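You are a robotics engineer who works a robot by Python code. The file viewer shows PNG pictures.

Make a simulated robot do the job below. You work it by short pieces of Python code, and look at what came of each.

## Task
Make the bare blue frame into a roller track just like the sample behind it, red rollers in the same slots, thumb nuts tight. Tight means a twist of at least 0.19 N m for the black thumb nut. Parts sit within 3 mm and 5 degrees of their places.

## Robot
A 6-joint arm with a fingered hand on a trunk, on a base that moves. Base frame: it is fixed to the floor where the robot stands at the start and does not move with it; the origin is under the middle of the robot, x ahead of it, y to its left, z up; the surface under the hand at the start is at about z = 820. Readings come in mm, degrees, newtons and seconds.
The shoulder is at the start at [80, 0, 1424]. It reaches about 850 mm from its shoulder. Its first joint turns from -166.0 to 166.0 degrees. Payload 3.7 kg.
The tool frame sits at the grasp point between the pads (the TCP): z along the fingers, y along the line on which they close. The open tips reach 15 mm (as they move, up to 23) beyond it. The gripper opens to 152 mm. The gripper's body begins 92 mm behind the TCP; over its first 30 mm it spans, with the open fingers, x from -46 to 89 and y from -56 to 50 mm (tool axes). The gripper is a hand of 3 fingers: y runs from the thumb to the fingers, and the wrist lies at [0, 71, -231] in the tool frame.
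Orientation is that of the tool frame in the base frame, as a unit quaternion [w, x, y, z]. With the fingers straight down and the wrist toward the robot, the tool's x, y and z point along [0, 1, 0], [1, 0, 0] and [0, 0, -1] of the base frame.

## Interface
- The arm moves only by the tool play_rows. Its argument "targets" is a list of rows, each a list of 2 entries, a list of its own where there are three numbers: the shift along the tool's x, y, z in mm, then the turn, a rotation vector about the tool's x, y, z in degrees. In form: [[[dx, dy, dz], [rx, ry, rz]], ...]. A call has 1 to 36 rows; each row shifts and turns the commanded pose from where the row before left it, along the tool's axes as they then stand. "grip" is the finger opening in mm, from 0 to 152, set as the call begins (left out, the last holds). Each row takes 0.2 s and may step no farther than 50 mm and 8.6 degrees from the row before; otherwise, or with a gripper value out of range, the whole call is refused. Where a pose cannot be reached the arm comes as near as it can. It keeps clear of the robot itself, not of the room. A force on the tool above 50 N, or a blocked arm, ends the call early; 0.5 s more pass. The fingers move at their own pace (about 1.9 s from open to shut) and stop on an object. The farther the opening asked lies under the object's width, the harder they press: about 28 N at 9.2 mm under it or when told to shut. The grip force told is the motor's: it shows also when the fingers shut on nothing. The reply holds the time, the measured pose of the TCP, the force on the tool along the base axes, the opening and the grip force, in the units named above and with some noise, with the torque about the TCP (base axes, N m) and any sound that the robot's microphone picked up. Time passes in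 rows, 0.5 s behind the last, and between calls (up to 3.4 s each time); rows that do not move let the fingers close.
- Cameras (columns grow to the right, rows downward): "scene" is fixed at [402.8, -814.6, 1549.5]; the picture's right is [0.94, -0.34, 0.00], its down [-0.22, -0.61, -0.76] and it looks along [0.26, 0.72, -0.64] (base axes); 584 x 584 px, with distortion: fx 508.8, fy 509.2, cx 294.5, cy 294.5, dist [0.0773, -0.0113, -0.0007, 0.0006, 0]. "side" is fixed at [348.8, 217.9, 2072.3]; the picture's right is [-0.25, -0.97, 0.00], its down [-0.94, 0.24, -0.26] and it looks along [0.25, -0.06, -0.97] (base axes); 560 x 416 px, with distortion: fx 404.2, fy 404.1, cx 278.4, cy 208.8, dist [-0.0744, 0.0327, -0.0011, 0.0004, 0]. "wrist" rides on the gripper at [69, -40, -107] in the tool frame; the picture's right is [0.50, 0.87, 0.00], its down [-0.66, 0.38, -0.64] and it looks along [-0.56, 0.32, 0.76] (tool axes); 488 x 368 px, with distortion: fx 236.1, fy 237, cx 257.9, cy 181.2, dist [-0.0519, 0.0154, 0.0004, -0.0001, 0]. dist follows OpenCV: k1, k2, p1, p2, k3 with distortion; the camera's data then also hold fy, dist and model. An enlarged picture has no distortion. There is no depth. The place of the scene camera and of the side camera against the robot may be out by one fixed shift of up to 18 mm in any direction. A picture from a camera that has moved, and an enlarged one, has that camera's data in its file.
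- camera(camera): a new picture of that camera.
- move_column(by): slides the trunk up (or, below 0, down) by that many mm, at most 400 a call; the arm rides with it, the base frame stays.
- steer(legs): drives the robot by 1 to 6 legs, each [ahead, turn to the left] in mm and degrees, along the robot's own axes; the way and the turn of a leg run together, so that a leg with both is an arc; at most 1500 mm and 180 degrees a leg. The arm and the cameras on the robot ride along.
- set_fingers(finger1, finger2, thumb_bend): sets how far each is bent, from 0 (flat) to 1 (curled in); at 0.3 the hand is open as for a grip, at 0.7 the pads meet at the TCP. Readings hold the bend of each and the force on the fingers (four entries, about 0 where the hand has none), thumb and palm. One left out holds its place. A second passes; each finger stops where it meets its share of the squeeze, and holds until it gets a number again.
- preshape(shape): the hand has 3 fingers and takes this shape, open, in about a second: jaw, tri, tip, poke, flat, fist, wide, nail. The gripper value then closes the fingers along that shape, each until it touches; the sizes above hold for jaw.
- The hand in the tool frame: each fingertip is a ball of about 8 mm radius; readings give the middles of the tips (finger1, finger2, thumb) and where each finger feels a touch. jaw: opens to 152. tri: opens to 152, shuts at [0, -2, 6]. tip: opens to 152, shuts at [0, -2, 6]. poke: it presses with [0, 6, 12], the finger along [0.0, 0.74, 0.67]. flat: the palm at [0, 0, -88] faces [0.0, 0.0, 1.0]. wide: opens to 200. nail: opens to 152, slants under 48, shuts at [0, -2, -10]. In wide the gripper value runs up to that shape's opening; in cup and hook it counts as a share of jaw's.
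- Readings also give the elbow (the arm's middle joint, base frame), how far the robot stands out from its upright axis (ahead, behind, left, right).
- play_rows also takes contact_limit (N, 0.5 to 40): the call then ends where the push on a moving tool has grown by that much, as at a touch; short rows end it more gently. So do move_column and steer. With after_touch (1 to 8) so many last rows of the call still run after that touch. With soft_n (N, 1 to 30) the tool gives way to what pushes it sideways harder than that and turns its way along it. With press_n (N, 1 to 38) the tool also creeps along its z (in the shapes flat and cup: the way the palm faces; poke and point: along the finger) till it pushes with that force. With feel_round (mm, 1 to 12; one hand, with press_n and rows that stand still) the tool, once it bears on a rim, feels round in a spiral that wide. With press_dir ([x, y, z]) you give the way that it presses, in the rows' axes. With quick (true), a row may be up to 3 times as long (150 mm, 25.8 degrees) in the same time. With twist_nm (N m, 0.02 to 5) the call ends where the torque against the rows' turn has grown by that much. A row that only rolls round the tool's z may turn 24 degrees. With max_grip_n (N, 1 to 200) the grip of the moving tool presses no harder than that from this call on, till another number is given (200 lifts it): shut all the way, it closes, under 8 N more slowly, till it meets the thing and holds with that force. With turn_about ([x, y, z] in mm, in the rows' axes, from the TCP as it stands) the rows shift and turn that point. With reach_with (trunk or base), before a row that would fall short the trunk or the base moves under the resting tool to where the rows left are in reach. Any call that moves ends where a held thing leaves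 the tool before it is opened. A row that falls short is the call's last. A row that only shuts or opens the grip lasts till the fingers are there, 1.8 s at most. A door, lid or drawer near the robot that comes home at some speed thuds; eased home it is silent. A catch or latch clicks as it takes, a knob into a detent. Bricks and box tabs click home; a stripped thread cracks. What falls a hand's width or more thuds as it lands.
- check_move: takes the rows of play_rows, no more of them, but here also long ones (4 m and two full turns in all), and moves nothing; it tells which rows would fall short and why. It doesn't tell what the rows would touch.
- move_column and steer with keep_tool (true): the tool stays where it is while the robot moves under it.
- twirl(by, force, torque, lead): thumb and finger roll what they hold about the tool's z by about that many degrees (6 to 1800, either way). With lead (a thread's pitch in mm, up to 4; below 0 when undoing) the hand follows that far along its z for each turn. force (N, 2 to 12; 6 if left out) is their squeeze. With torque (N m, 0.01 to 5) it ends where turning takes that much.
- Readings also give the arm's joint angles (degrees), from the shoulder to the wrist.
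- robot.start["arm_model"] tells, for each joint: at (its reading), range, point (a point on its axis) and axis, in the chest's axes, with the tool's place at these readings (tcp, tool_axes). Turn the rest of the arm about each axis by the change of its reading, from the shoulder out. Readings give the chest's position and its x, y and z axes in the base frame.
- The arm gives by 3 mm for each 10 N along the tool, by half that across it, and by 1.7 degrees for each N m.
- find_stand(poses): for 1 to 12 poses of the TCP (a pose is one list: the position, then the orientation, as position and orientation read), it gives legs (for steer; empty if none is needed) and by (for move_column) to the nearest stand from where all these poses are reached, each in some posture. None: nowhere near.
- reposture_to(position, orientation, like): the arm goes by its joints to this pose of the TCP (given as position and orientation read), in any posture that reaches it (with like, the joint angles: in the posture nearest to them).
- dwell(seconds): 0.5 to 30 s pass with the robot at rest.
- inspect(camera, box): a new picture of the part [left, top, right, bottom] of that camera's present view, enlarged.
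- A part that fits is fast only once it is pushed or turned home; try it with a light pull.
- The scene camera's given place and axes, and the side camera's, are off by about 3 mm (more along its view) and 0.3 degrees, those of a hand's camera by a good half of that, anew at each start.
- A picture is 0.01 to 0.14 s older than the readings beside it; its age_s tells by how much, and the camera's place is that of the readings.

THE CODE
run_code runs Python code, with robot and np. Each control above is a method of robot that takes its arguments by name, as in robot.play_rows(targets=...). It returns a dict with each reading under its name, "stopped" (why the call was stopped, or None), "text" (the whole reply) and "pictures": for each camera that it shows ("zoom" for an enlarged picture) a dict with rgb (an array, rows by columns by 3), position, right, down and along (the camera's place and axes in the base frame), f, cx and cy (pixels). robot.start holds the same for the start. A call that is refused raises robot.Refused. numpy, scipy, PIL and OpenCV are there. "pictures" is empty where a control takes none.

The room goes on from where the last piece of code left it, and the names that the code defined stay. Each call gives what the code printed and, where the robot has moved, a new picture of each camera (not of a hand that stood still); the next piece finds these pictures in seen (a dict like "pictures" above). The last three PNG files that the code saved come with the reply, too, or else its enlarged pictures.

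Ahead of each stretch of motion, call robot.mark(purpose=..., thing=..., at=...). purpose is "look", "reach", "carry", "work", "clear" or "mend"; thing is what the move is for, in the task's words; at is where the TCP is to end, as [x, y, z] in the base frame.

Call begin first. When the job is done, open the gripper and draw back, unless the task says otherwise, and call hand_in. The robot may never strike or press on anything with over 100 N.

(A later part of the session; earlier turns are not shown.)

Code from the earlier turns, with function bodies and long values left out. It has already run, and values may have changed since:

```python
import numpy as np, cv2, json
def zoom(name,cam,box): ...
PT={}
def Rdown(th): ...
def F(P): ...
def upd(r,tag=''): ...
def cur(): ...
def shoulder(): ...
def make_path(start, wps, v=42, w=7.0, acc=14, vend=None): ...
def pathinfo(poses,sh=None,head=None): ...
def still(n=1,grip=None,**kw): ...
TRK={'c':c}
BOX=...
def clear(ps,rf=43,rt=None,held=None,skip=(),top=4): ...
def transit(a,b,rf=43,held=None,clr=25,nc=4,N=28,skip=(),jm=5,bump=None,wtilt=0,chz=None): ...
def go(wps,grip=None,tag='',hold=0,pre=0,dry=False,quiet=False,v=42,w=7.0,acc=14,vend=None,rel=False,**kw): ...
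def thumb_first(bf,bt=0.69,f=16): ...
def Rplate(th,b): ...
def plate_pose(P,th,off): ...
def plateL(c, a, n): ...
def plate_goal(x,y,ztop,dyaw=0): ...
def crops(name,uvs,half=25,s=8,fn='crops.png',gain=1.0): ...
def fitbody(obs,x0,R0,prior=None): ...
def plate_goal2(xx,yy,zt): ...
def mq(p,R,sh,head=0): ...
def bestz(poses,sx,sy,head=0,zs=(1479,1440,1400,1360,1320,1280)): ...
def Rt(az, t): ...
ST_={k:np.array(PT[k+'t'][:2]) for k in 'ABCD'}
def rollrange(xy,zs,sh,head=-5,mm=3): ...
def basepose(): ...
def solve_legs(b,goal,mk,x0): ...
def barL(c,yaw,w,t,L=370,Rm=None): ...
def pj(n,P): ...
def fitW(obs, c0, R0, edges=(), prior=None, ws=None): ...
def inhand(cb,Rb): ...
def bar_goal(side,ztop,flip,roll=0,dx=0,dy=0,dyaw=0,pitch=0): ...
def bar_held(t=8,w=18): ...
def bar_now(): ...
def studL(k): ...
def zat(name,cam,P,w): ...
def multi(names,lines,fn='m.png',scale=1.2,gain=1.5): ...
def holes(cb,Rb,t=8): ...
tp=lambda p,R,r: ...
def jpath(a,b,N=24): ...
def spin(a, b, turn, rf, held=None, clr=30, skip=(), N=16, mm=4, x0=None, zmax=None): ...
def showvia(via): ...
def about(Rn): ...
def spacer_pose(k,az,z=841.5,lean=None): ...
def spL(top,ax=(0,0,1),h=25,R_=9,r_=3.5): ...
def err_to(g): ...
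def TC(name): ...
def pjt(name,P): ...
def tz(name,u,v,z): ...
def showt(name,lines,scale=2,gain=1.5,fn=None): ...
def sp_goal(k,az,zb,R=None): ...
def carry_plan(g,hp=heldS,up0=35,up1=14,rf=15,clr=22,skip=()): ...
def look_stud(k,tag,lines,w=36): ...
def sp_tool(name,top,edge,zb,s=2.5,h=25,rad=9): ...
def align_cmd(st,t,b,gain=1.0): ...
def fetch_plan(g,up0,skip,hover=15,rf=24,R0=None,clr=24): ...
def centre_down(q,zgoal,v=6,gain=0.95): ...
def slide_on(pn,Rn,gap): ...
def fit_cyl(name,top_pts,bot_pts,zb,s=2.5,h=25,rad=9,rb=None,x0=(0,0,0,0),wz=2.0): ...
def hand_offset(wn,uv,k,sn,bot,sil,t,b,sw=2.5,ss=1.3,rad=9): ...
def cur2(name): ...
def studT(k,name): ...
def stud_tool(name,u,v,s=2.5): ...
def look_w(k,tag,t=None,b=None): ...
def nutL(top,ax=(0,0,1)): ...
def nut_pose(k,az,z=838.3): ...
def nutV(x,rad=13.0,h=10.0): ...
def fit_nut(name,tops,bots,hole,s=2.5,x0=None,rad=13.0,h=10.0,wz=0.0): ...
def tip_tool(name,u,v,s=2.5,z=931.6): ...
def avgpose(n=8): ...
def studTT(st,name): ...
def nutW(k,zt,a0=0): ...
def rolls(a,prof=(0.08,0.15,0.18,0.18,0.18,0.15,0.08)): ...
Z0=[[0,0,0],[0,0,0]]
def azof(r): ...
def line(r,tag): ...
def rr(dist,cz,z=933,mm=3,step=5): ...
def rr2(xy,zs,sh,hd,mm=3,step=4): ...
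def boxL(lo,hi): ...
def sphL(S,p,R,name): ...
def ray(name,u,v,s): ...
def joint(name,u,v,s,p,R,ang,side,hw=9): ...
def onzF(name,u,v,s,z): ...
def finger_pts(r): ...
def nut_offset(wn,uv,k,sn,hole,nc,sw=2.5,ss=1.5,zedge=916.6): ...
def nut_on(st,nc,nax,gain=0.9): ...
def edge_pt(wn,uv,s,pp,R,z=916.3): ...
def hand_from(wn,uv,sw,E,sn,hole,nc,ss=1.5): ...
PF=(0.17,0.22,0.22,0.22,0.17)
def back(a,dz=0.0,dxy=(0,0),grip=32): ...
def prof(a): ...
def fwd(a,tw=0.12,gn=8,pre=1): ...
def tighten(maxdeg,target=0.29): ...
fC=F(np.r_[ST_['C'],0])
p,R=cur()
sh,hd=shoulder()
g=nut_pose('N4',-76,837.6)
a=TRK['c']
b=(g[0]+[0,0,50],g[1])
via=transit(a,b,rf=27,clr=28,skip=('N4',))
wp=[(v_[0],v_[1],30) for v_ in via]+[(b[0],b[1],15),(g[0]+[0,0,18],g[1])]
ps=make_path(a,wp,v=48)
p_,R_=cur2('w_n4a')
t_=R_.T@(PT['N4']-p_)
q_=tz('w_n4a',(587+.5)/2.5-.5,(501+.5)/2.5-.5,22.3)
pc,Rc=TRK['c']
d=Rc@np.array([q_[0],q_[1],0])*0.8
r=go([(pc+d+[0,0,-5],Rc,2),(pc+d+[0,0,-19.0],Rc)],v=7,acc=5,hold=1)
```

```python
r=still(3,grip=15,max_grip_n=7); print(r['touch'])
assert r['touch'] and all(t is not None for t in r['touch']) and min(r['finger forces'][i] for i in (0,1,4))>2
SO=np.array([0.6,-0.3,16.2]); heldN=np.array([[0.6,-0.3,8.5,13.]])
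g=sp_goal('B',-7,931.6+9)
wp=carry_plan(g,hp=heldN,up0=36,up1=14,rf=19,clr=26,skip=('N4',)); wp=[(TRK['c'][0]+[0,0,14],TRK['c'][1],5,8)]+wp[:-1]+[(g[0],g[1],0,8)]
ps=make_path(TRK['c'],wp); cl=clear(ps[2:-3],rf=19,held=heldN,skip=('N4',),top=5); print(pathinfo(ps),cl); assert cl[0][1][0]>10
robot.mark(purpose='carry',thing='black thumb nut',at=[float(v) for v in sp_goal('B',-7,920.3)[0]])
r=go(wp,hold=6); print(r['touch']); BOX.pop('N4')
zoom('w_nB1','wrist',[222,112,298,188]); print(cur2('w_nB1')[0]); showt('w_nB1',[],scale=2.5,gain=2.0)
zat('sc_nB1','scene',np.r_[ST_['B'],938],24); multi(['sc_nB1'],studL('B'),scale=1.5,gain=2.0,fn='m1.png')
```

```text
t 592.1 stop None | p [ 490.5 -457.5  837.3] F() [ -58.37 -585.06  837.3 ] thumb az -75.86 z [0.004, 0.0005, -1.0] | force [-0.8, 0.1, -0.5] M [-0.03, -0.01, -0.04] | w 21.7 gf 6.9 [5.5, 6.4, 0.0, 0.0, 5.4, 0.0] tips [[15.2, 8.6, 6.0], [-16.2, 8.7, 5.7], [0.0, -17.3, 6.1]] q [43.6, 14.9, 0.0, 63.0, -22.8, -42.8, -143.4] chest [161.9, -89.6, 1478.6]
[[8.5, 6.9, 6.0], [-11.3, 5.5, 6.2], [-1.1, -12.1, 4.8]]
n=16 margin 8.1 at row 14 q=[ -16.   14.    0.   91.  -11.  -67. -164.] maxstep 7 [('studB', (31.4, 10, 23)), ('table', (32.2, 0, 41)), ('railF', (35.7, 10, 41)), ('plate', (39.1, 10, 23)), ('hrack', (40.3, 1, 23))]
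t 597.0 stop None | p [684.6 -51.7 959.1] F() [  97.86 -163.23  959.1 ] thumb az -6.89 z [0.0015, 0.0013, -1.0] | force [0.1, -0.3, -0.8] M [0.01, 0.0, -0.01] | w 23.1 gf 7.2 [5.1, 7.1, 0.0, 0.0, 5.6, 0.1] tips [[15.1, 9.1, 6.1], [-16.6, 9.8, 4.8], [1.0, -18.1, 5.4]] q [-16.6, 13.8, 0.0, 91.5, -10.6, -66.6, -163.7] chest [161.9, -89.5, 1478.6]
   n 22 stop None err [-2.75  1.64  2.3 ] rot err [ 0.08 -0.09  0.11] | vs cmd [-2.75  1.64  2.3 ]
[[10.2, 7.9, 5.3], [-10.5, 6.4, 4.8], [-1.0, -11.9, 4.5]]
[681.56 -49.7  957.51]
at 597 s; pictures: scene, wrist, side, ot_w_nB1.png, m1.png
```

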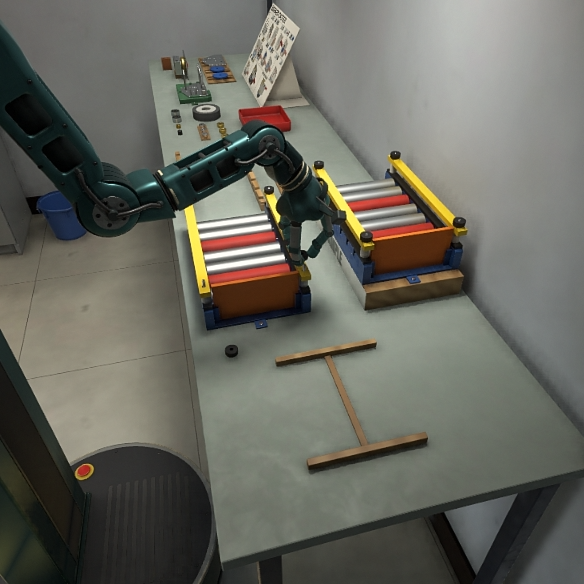

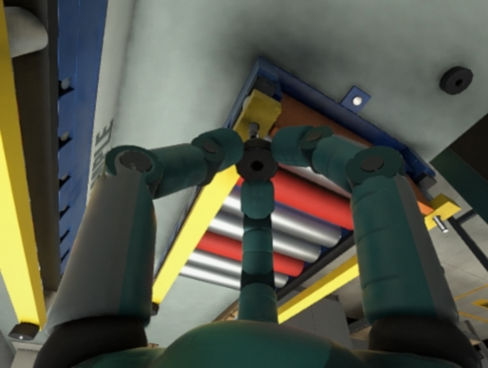

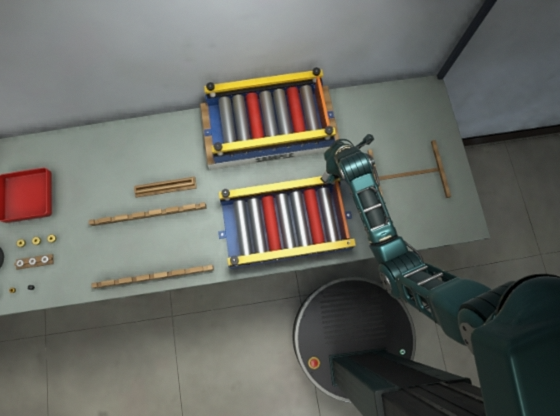

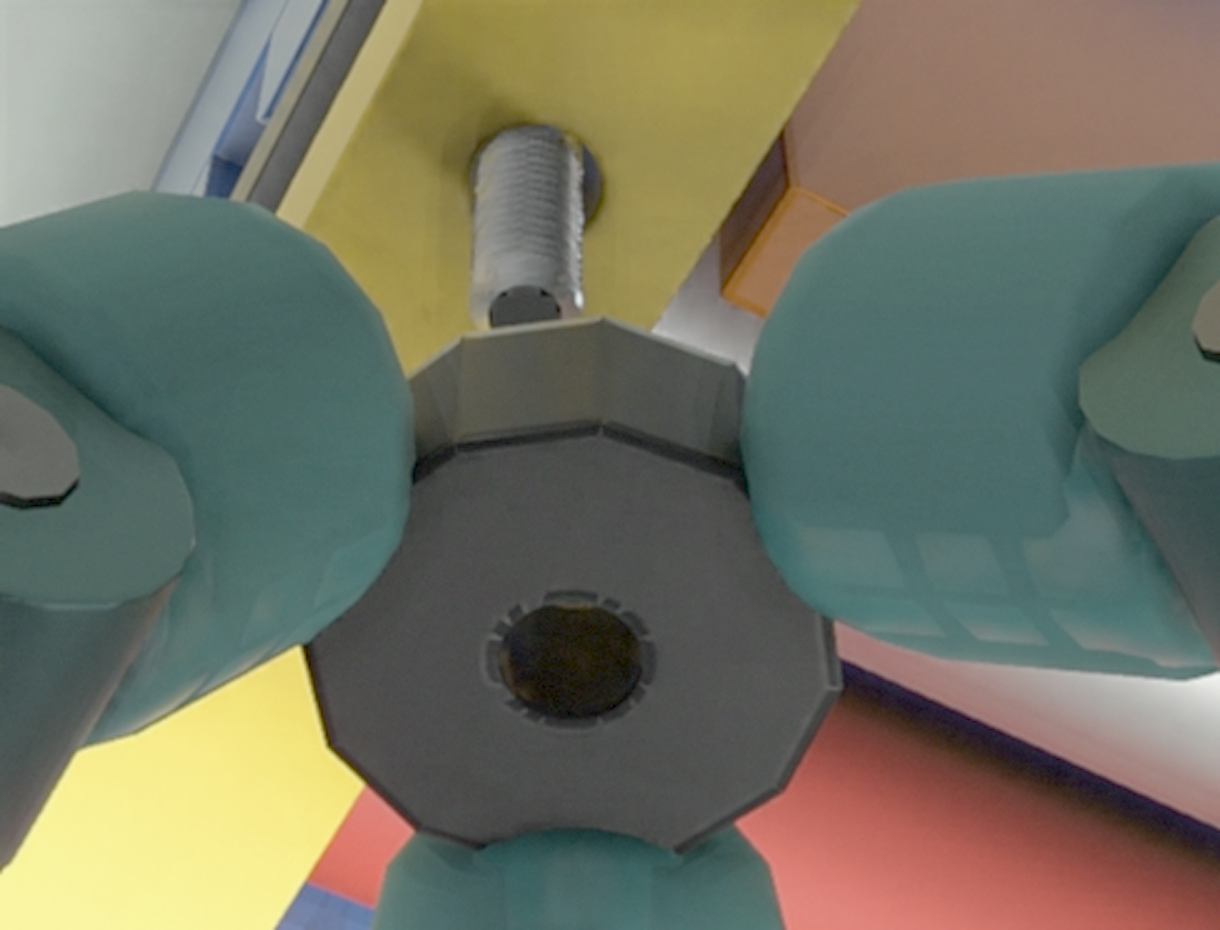

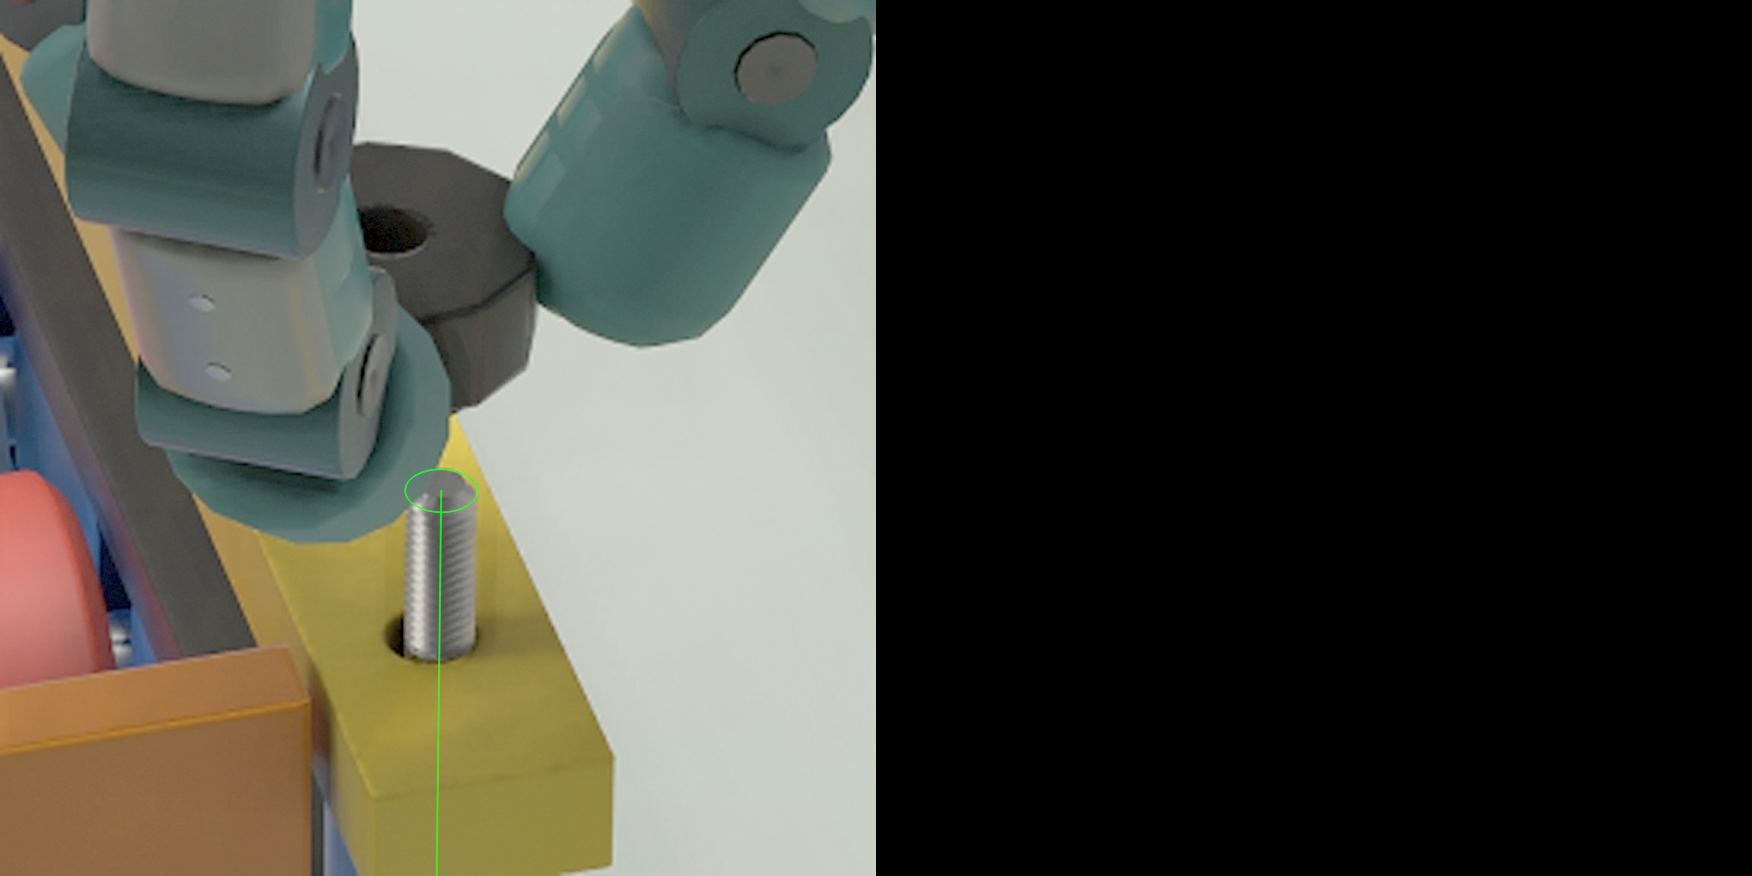

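```python
nc,nax,NL=fit_nut('w_nB1',[(601,426),(738,468),(841,688),(782,793),(680,853),(330,747),(456,441)],[(603,318),(735,364),(464,335)],[(571,660)],x0=(0,0,3.0),wz=1.0)
st=nut_offset('w_nB1',(529,126),'B','sc_nB1',(385.5,230),nc); print(st,st-(nc+13*nax),tip_tool('w_nB1',525,315))
pc,Rc=TRK['c']; d=Rc@(st-(nc+13*nax)); gap=-d[2]; d[2]=0; print(d,gap)
r=go([(pc+0.85*d+[0,0,-gap+3.5],Rc)],v=3.5,acc=3,hold=1)
zoom('w_nB2','wrist',[222,112,298,188]); print(cur2('w_nB2')[0]); showt('w_nB2',NL,scale=2.5,gain=2.0)
zat('sc_nB2','scene',np.r_[ST_['B'],938],24); multi(['sc_nB2'],studL('B'),scale=1.5,gain=2.0,fn='m1.png')
```

```text
top [-0.5   0.14  3.12] axis [-1.   1.9] collar bottom [-0.73  0.58 16.11] rms px 0.7
hand [683.6  -51.23 960.12] res [ 0.1   0.13 -0.18 -0.04  0.2  -0.15  0.26]
[ 2.32 -4.31 28.51] [ 3.05 -4.88 12.39] [ 3.2  -4.88 25.9 ]
[ 4.47 -3.62  0.  ] 12.39248931658162
t 598.5 stop None | p [688.9 -55.3 949.2] F() [ 102.47 -166.42  949.2 ] thumb az -6.89 z [0.0015, 0.0013, -1.0] | force [0.1, 0.5, 0.6] M [0.02, -0.02, 0.01] | w 23.1 gf 6.8 [5.4, 7.1, 0.0, 0.0, 5.5, 0.1] tips [[14.6, 8.3, 6.1], [-16.6, 9.8, 4.8], [1.0, -18.1, 5.4]] q [-16.0, 14.3, 0.0, 88.6, -10.4, -64.2, -163.9] chest [161.8, -89.4, 1478.6]
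   n 5 stop None err [-2.26  1.12  1.29] rot err [ 0.08 -0.09  0.11] | vs cmd [-2.26  1.12  1.29]
[688.2  -52.83 948.26]
at 598 s; pictures: scene, wrist, side, ot_w_nB2.png, m1.png
```

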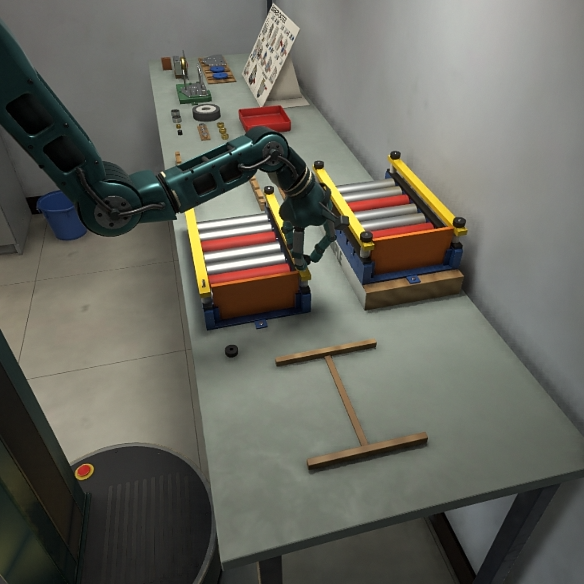

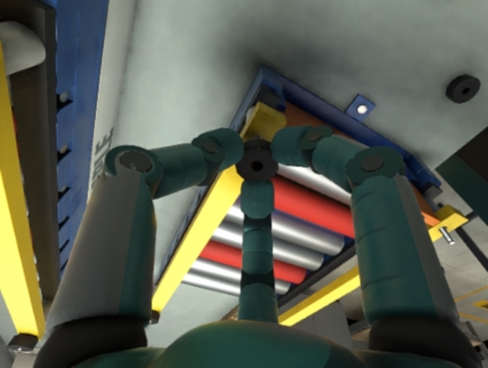

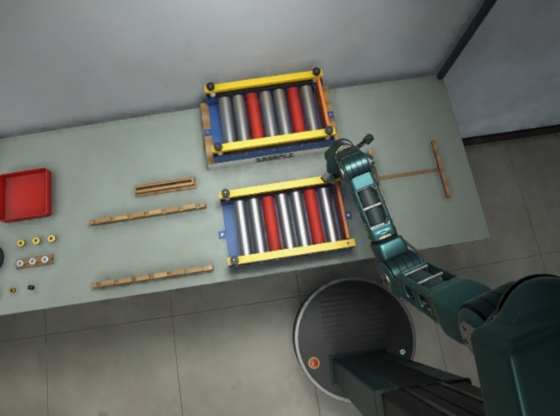

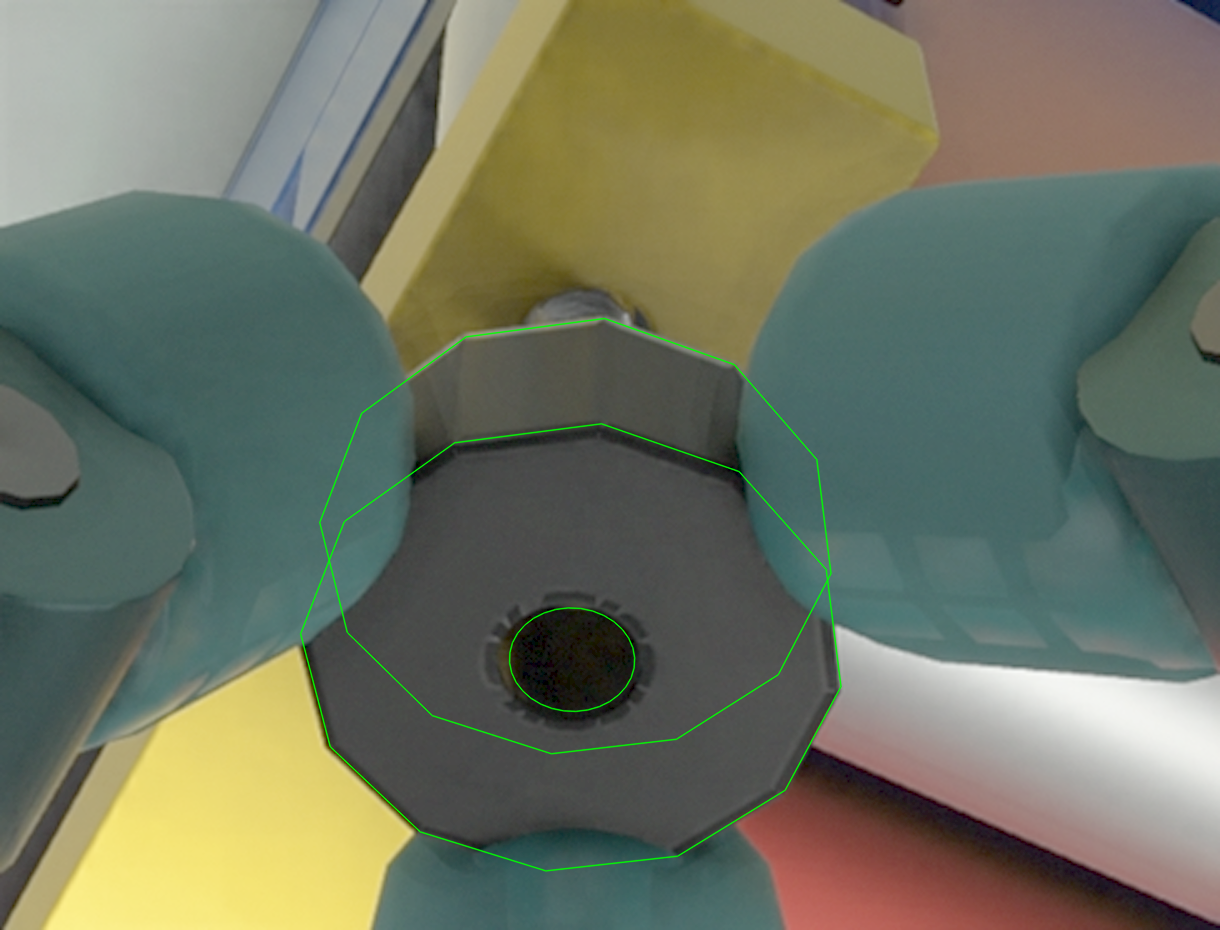

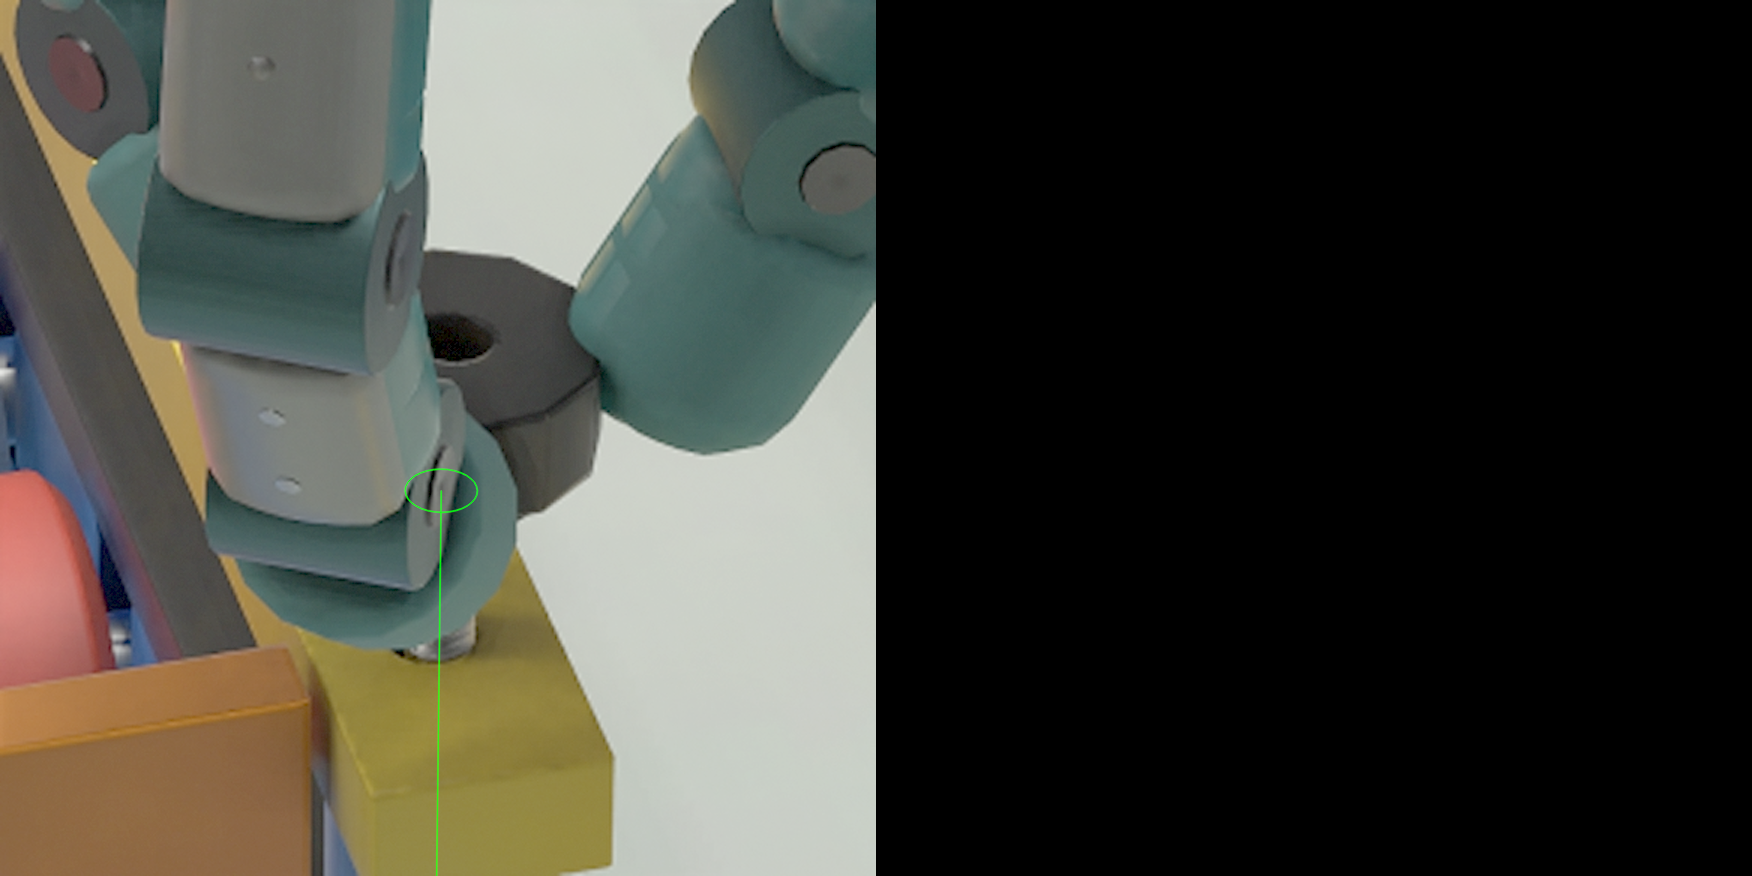

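```python
st=nut_offset('w_nB2',(580,290),'B','sc_nB2',(451,338),nc); tgt=nc+9*nax; print(st,st-tgt)
pc,Rc=TRK['c']; d=Rc@(st-tgt); gap=st[2]-nc[2]-13; d[2]=0; print(d,gap)
r=go([(pc+0.8*d+[0,0,-1.5],Rc,0.5,1.5),(pc+0.8*d+[0,0,-gap-4],Rc,1,1.6),(pc+0.8*d+[0,0,-gap-12.0],Rc,0,2.5)],v=2.5,acc=3,contact_limit=3); print(r.get('touch'))
zoom('w_nB3','wrist',[222,112,298,188]); print(cur2('w_nB3')[0]); showt('w_nB3',NL,scale=2,gain=2.0)
zat('sc_nB3','scene',np.r_[ST_['B'],928],24); multi(['sc_nB3'],nutW('B',933.0),scale=1.5,gain=2.0,fn='m1.png')
```

```text
hand [688.2  -54.68 950.42] res [ 0.08  0.09 -0.12 -0.03 -0.   -0.19  0.22]
[-0.57  0.71 18.82] [0.09 0.27 6.71]
[-0.28 -0.05  0.  ] 2.6988444197805492
t 600.6 stop None | p [688.1 -54.3 934.7] F() [ 101.59 -165.5   934.7 ] thumb az -6.89 z [0.0028, -0.0002, -1.0] | force [0.5, 1.7, 2.9] M [0.02, -0.02, 0.03] | w 22.9 gf 7.0 [5.2, 7.8, 0.0, 0.0, 5.8, 0.0] tips [[14.6, 8.3, 6.1], [-16.6, 9.8, 4.8], [1.0, -18.1, 5.4]] q [-15.9, 13.9, 0.0, 85.9, -10.6, -61.1, -163.3] chest [161.7, -89.0, 1478.4]
   n 8 stop None err [-2.84  2.16  1.49] rot err [-0.01 -0.16  0.11] | vs cmd [-2.84  2.16  1.49]
[[9.3, 7.0, 5.7], [-11.6, 6.8, 4.9], [-1.4, -12.5, 4.9]]
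[687.03 -53.92 932.75]
at 601 s; pictures: scene, wrist, side, ot_w_nB3.png, m1.png
```

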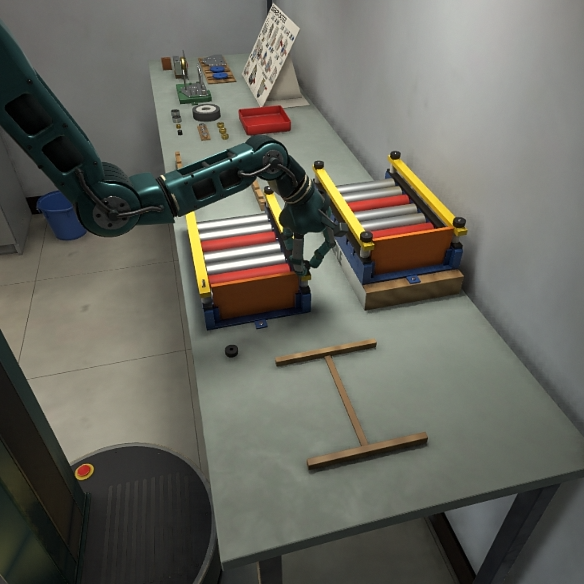

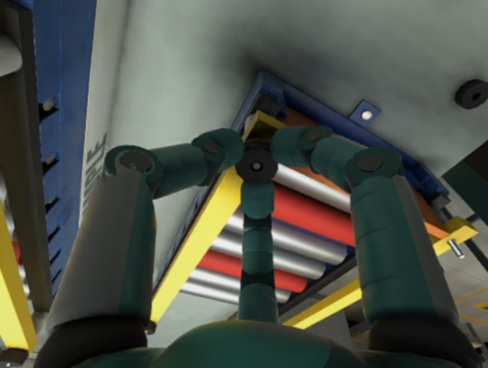

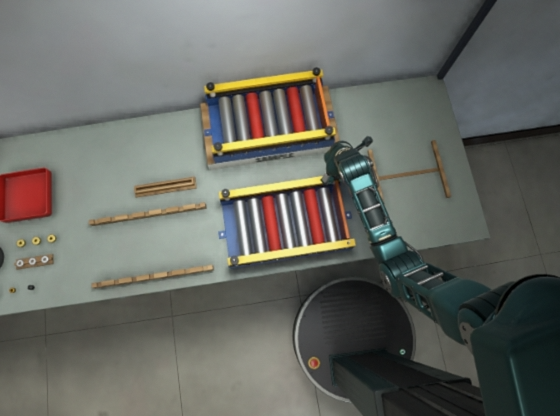

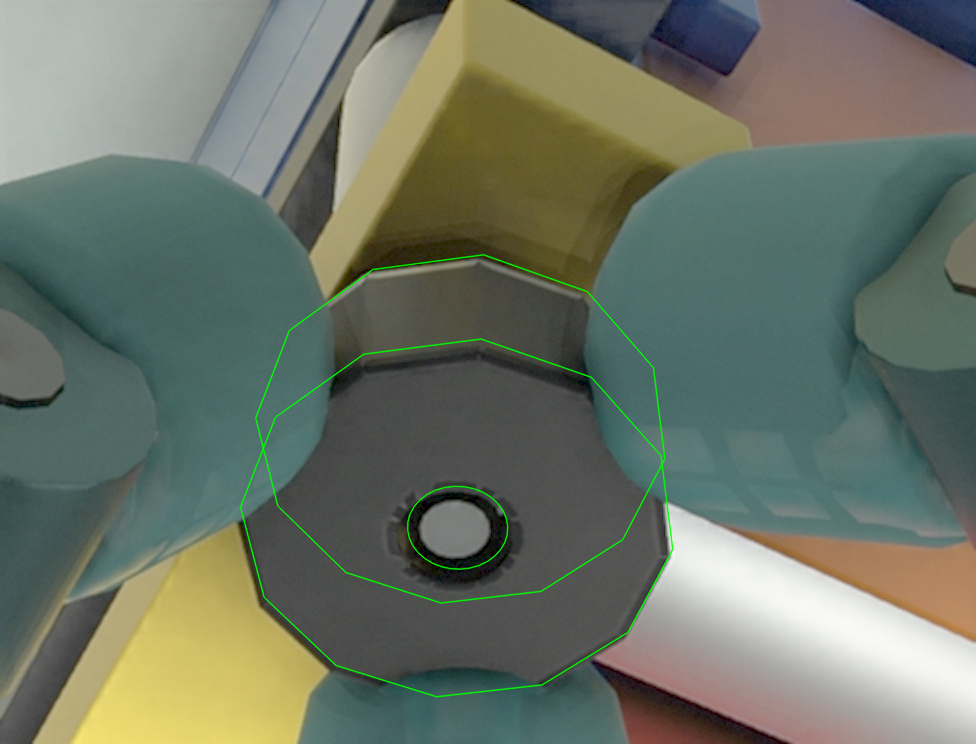

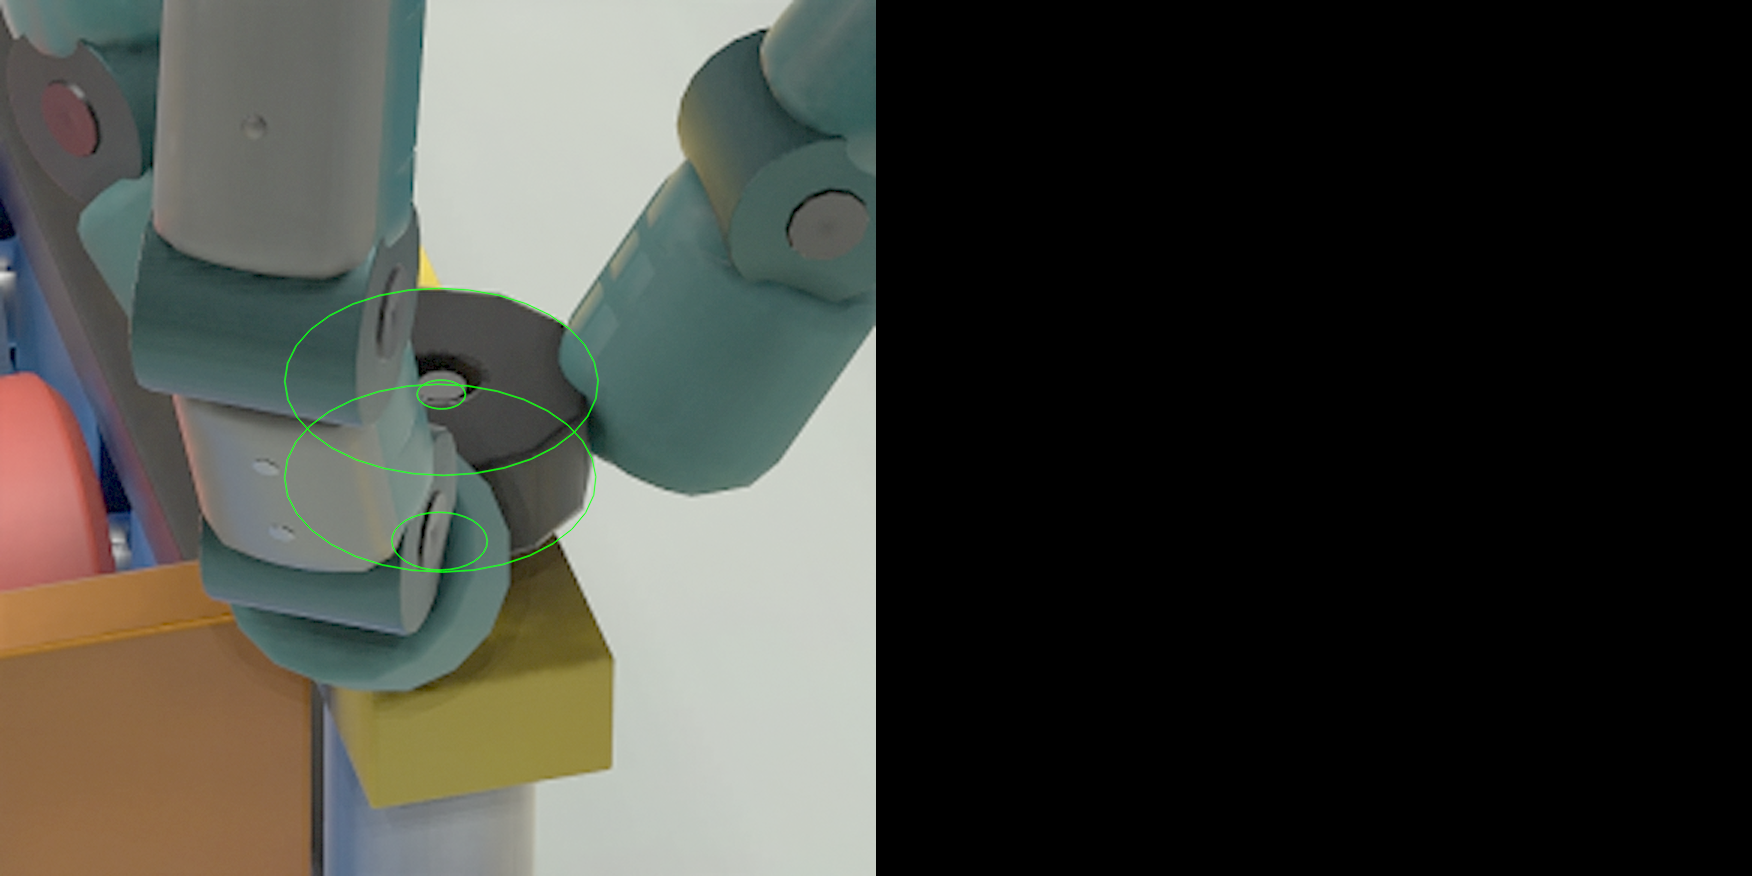

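```python
robot.mark(purpose='work',thing='black thumb nut',at=[float(ST_['B'][0]),float(ST_['B'][1]),931.5])
t_=robot.check_move(targets=rolls(114))['text']; print(t_); assert 'every row' in t_
sh,hd=shoulder(); print([ (az,round(mq(np.r_[ST_['B'],932],Rdown(az),sh,hd)[0],1)) for az in (-4,-6,-118,-121,-124)])
r=upd(robot.play_rows(targets=rolls(114),press_n=2,twist_nm=0.15)); line(r,'fwd')
def prof(a): return (0.22,0.28,0.28,0.22) if a<=85 else PF if a<=108.5 else ((a-71.4)/2,23.8,23.8,23.8,(a-71.4)/2) if a<=119 else (0.13,0.185,0.185,0.185,0.185,0.13)
if not r['stopped']:
  for i in range(5):
    back(115,dz=0.6 if i==0 else 0); r=fwd(115)
    if r['stopped'] or abs(r['moment'][2])>0.1: break
zoom('w_nB4','wrist',[222,112,298,188]); showt('w_nB4',NL,scale=2,gain=2.0)
zat('sc_nB4','scene',np.r_[ST_['B'],928],24); multi(['sc_nB4'],nutW('B',929.3),scale=1.5,gain=2.0,fn='m1.png')
```

```text
every row is in reach
fingertips at the last pose, as now bent (base frame): [[680.0, -40.0, 929.0], [707.0, -56.0, 930.0], [679.0, -71.0, 930.0]]
[(-4, np.float64(5.4)), (-6, np.float64(8.0)), (-118, np.float64(6.3)), (-121, np.float64(5.6)), (-124, np.float64(5.1))]
fwd t 602.5 p [686.3, -54.6, 936.2] az -121.0 F [2.1, 4.3, -0.8] M [0.03, 0.02, 0.01] w 23.0 [6.0, 7.0, 0.0, 0.0, 4.2, 0.0] tips [[16.1, 9.3, 5.2], [-16.6, 9.8, 4.8], [0.0, -17.0, 5.4]] stop None 
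back t 605.5 p [688.1, -56.2, 934.7] az -6.2 F [-0.6, 0.5, -0.8] M [0.03, 0.02, -0.01] w 31.8 [0.0, 0.0, 0.1, 0.1, 0.0, 0.1] tips [[21.1, 11.6, 5.6], [-20.3, 11.6, 6.2], [-0.7, -23.6, 5.7]] stop None 
fwd  t 607.6 p [684.5, -54.1, 933.6] az -120.6 F [-5.1, 1.9, 0.3] M [0.02, 0.01, 0.07] w 21.3 [7.3, 5.3, 0.1, 0.0, 6.5, 0.0] tips [[15.3, 8.7, 5.9], [-17.6, 9.9, 5.3], [0.5, -16.2, 6.0]] stop None 
back t 610.9 p [687.2, -55.3, 933.7] az -5.8 F [0.0, -0.4, 0.5] M [-0.02, 0.0, 0.03] w 32.6 [0.0, 0.0, 0.0, 0.0, 0.0, 0.1] tips [[20.9, 12.0, 5.7], [-20.9, 11.9, 5.7], [0.2, -24.0, 5.7]] stop None 
fwd  t 613.2 p [686.9, -54.4, 934.2] az -121.2 F [0.6, 3.8, -0.1] M [0.04, 0.04, 0.05] w 21.9 [7.1, 7.0, 0.0, 0.0, 5.5, 0.0] tips [[14.4, 8.5, 5.9], [-16.6, 9.8, 5.9], [0.8, -18.3, 6.2]] stop None 
back t 616.7 p [690.7, -54.9, 933.3] az -5.8 F [0.7, -0.1, -0.8] M [0.0, 0.02, 0.01] w 32.7 [0.0, 0.0, 0.0, 0.0, 0.1, 0.0] tips [[20.3, 12.1, 6.3], [-21.5, 12.5, 6.4], [0.2, -23.9, 5.7]] stop None 
fwd  t 618.8 p [686.2, -53.9, 932.3] az -120.7 F [-2.8, 5.0, -0.1] M [0.04, 0.01, 0.07] w 22.5 [8.1, 7.0, 0.1, 0.0, 4.7, 0.1] tips [[15.3, 7.7, 6.2], [-16.9, 9.2, 6.2], [0.0, -17.1, 4.9]] stop None 
back t 621.8 p [689.4, -57.6, 934.0] az -5.8 F [-0.5, 0.5, 0.5] M [0.0, 0.01, 0.02] w 32.3 [0.0, 0.1, 0.0, 0.1, 0.0, 0.0] tips [[20.8, 12.5, 6.7], [-21.2, 11.8, 6.0], [-0.6, -23.3, 5.8]] stop None 
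fwd  t 623.9 p [685.9, -54.3, 933.5] az -121.0 F [-3.1, 2.9, -0.1] M [0.04, 0.02, 0.04] w 21.1 [7.0, 5.2, 0.0, 0.0, 6.2, 0.0] tips [[14.3, 9.0, 6.1], [-17.5, 10.4, 6.4], [0.4, -16.0, 5.4]] stop None 
back t 626.5 p [689.1, -56.6, 933.4] az -5.9 F [-0.2, 0.1, -0.2] M [-0.01, -0.02, -0.02] w 32.9 [0.0, 0.1, 0.0, 0.0, 0.0, 0.0] tips [[21.3, 11.6, 5.9], [-20.8, 12.2, 6.9], [-0.1, -23.8, 5.9]] stop None 
fwd  t 628.6 p [685.3, -54.4, 932.3] az -120.9 F [-6.3, 5.9, 0.4] M [0.03, 0.01, 0.05] w 19.9 [8.7, 6.6, 0.0, 0.1, 5.6, 0.0] tips [[14.3, 8.7, 5.8], [-18.1, 9.5, 6.3], [0.1, -16.4, 4.5]] stop None
at 629 s; pictures: scene, wrist, side, ot_w_nB4.png, m1.png
```

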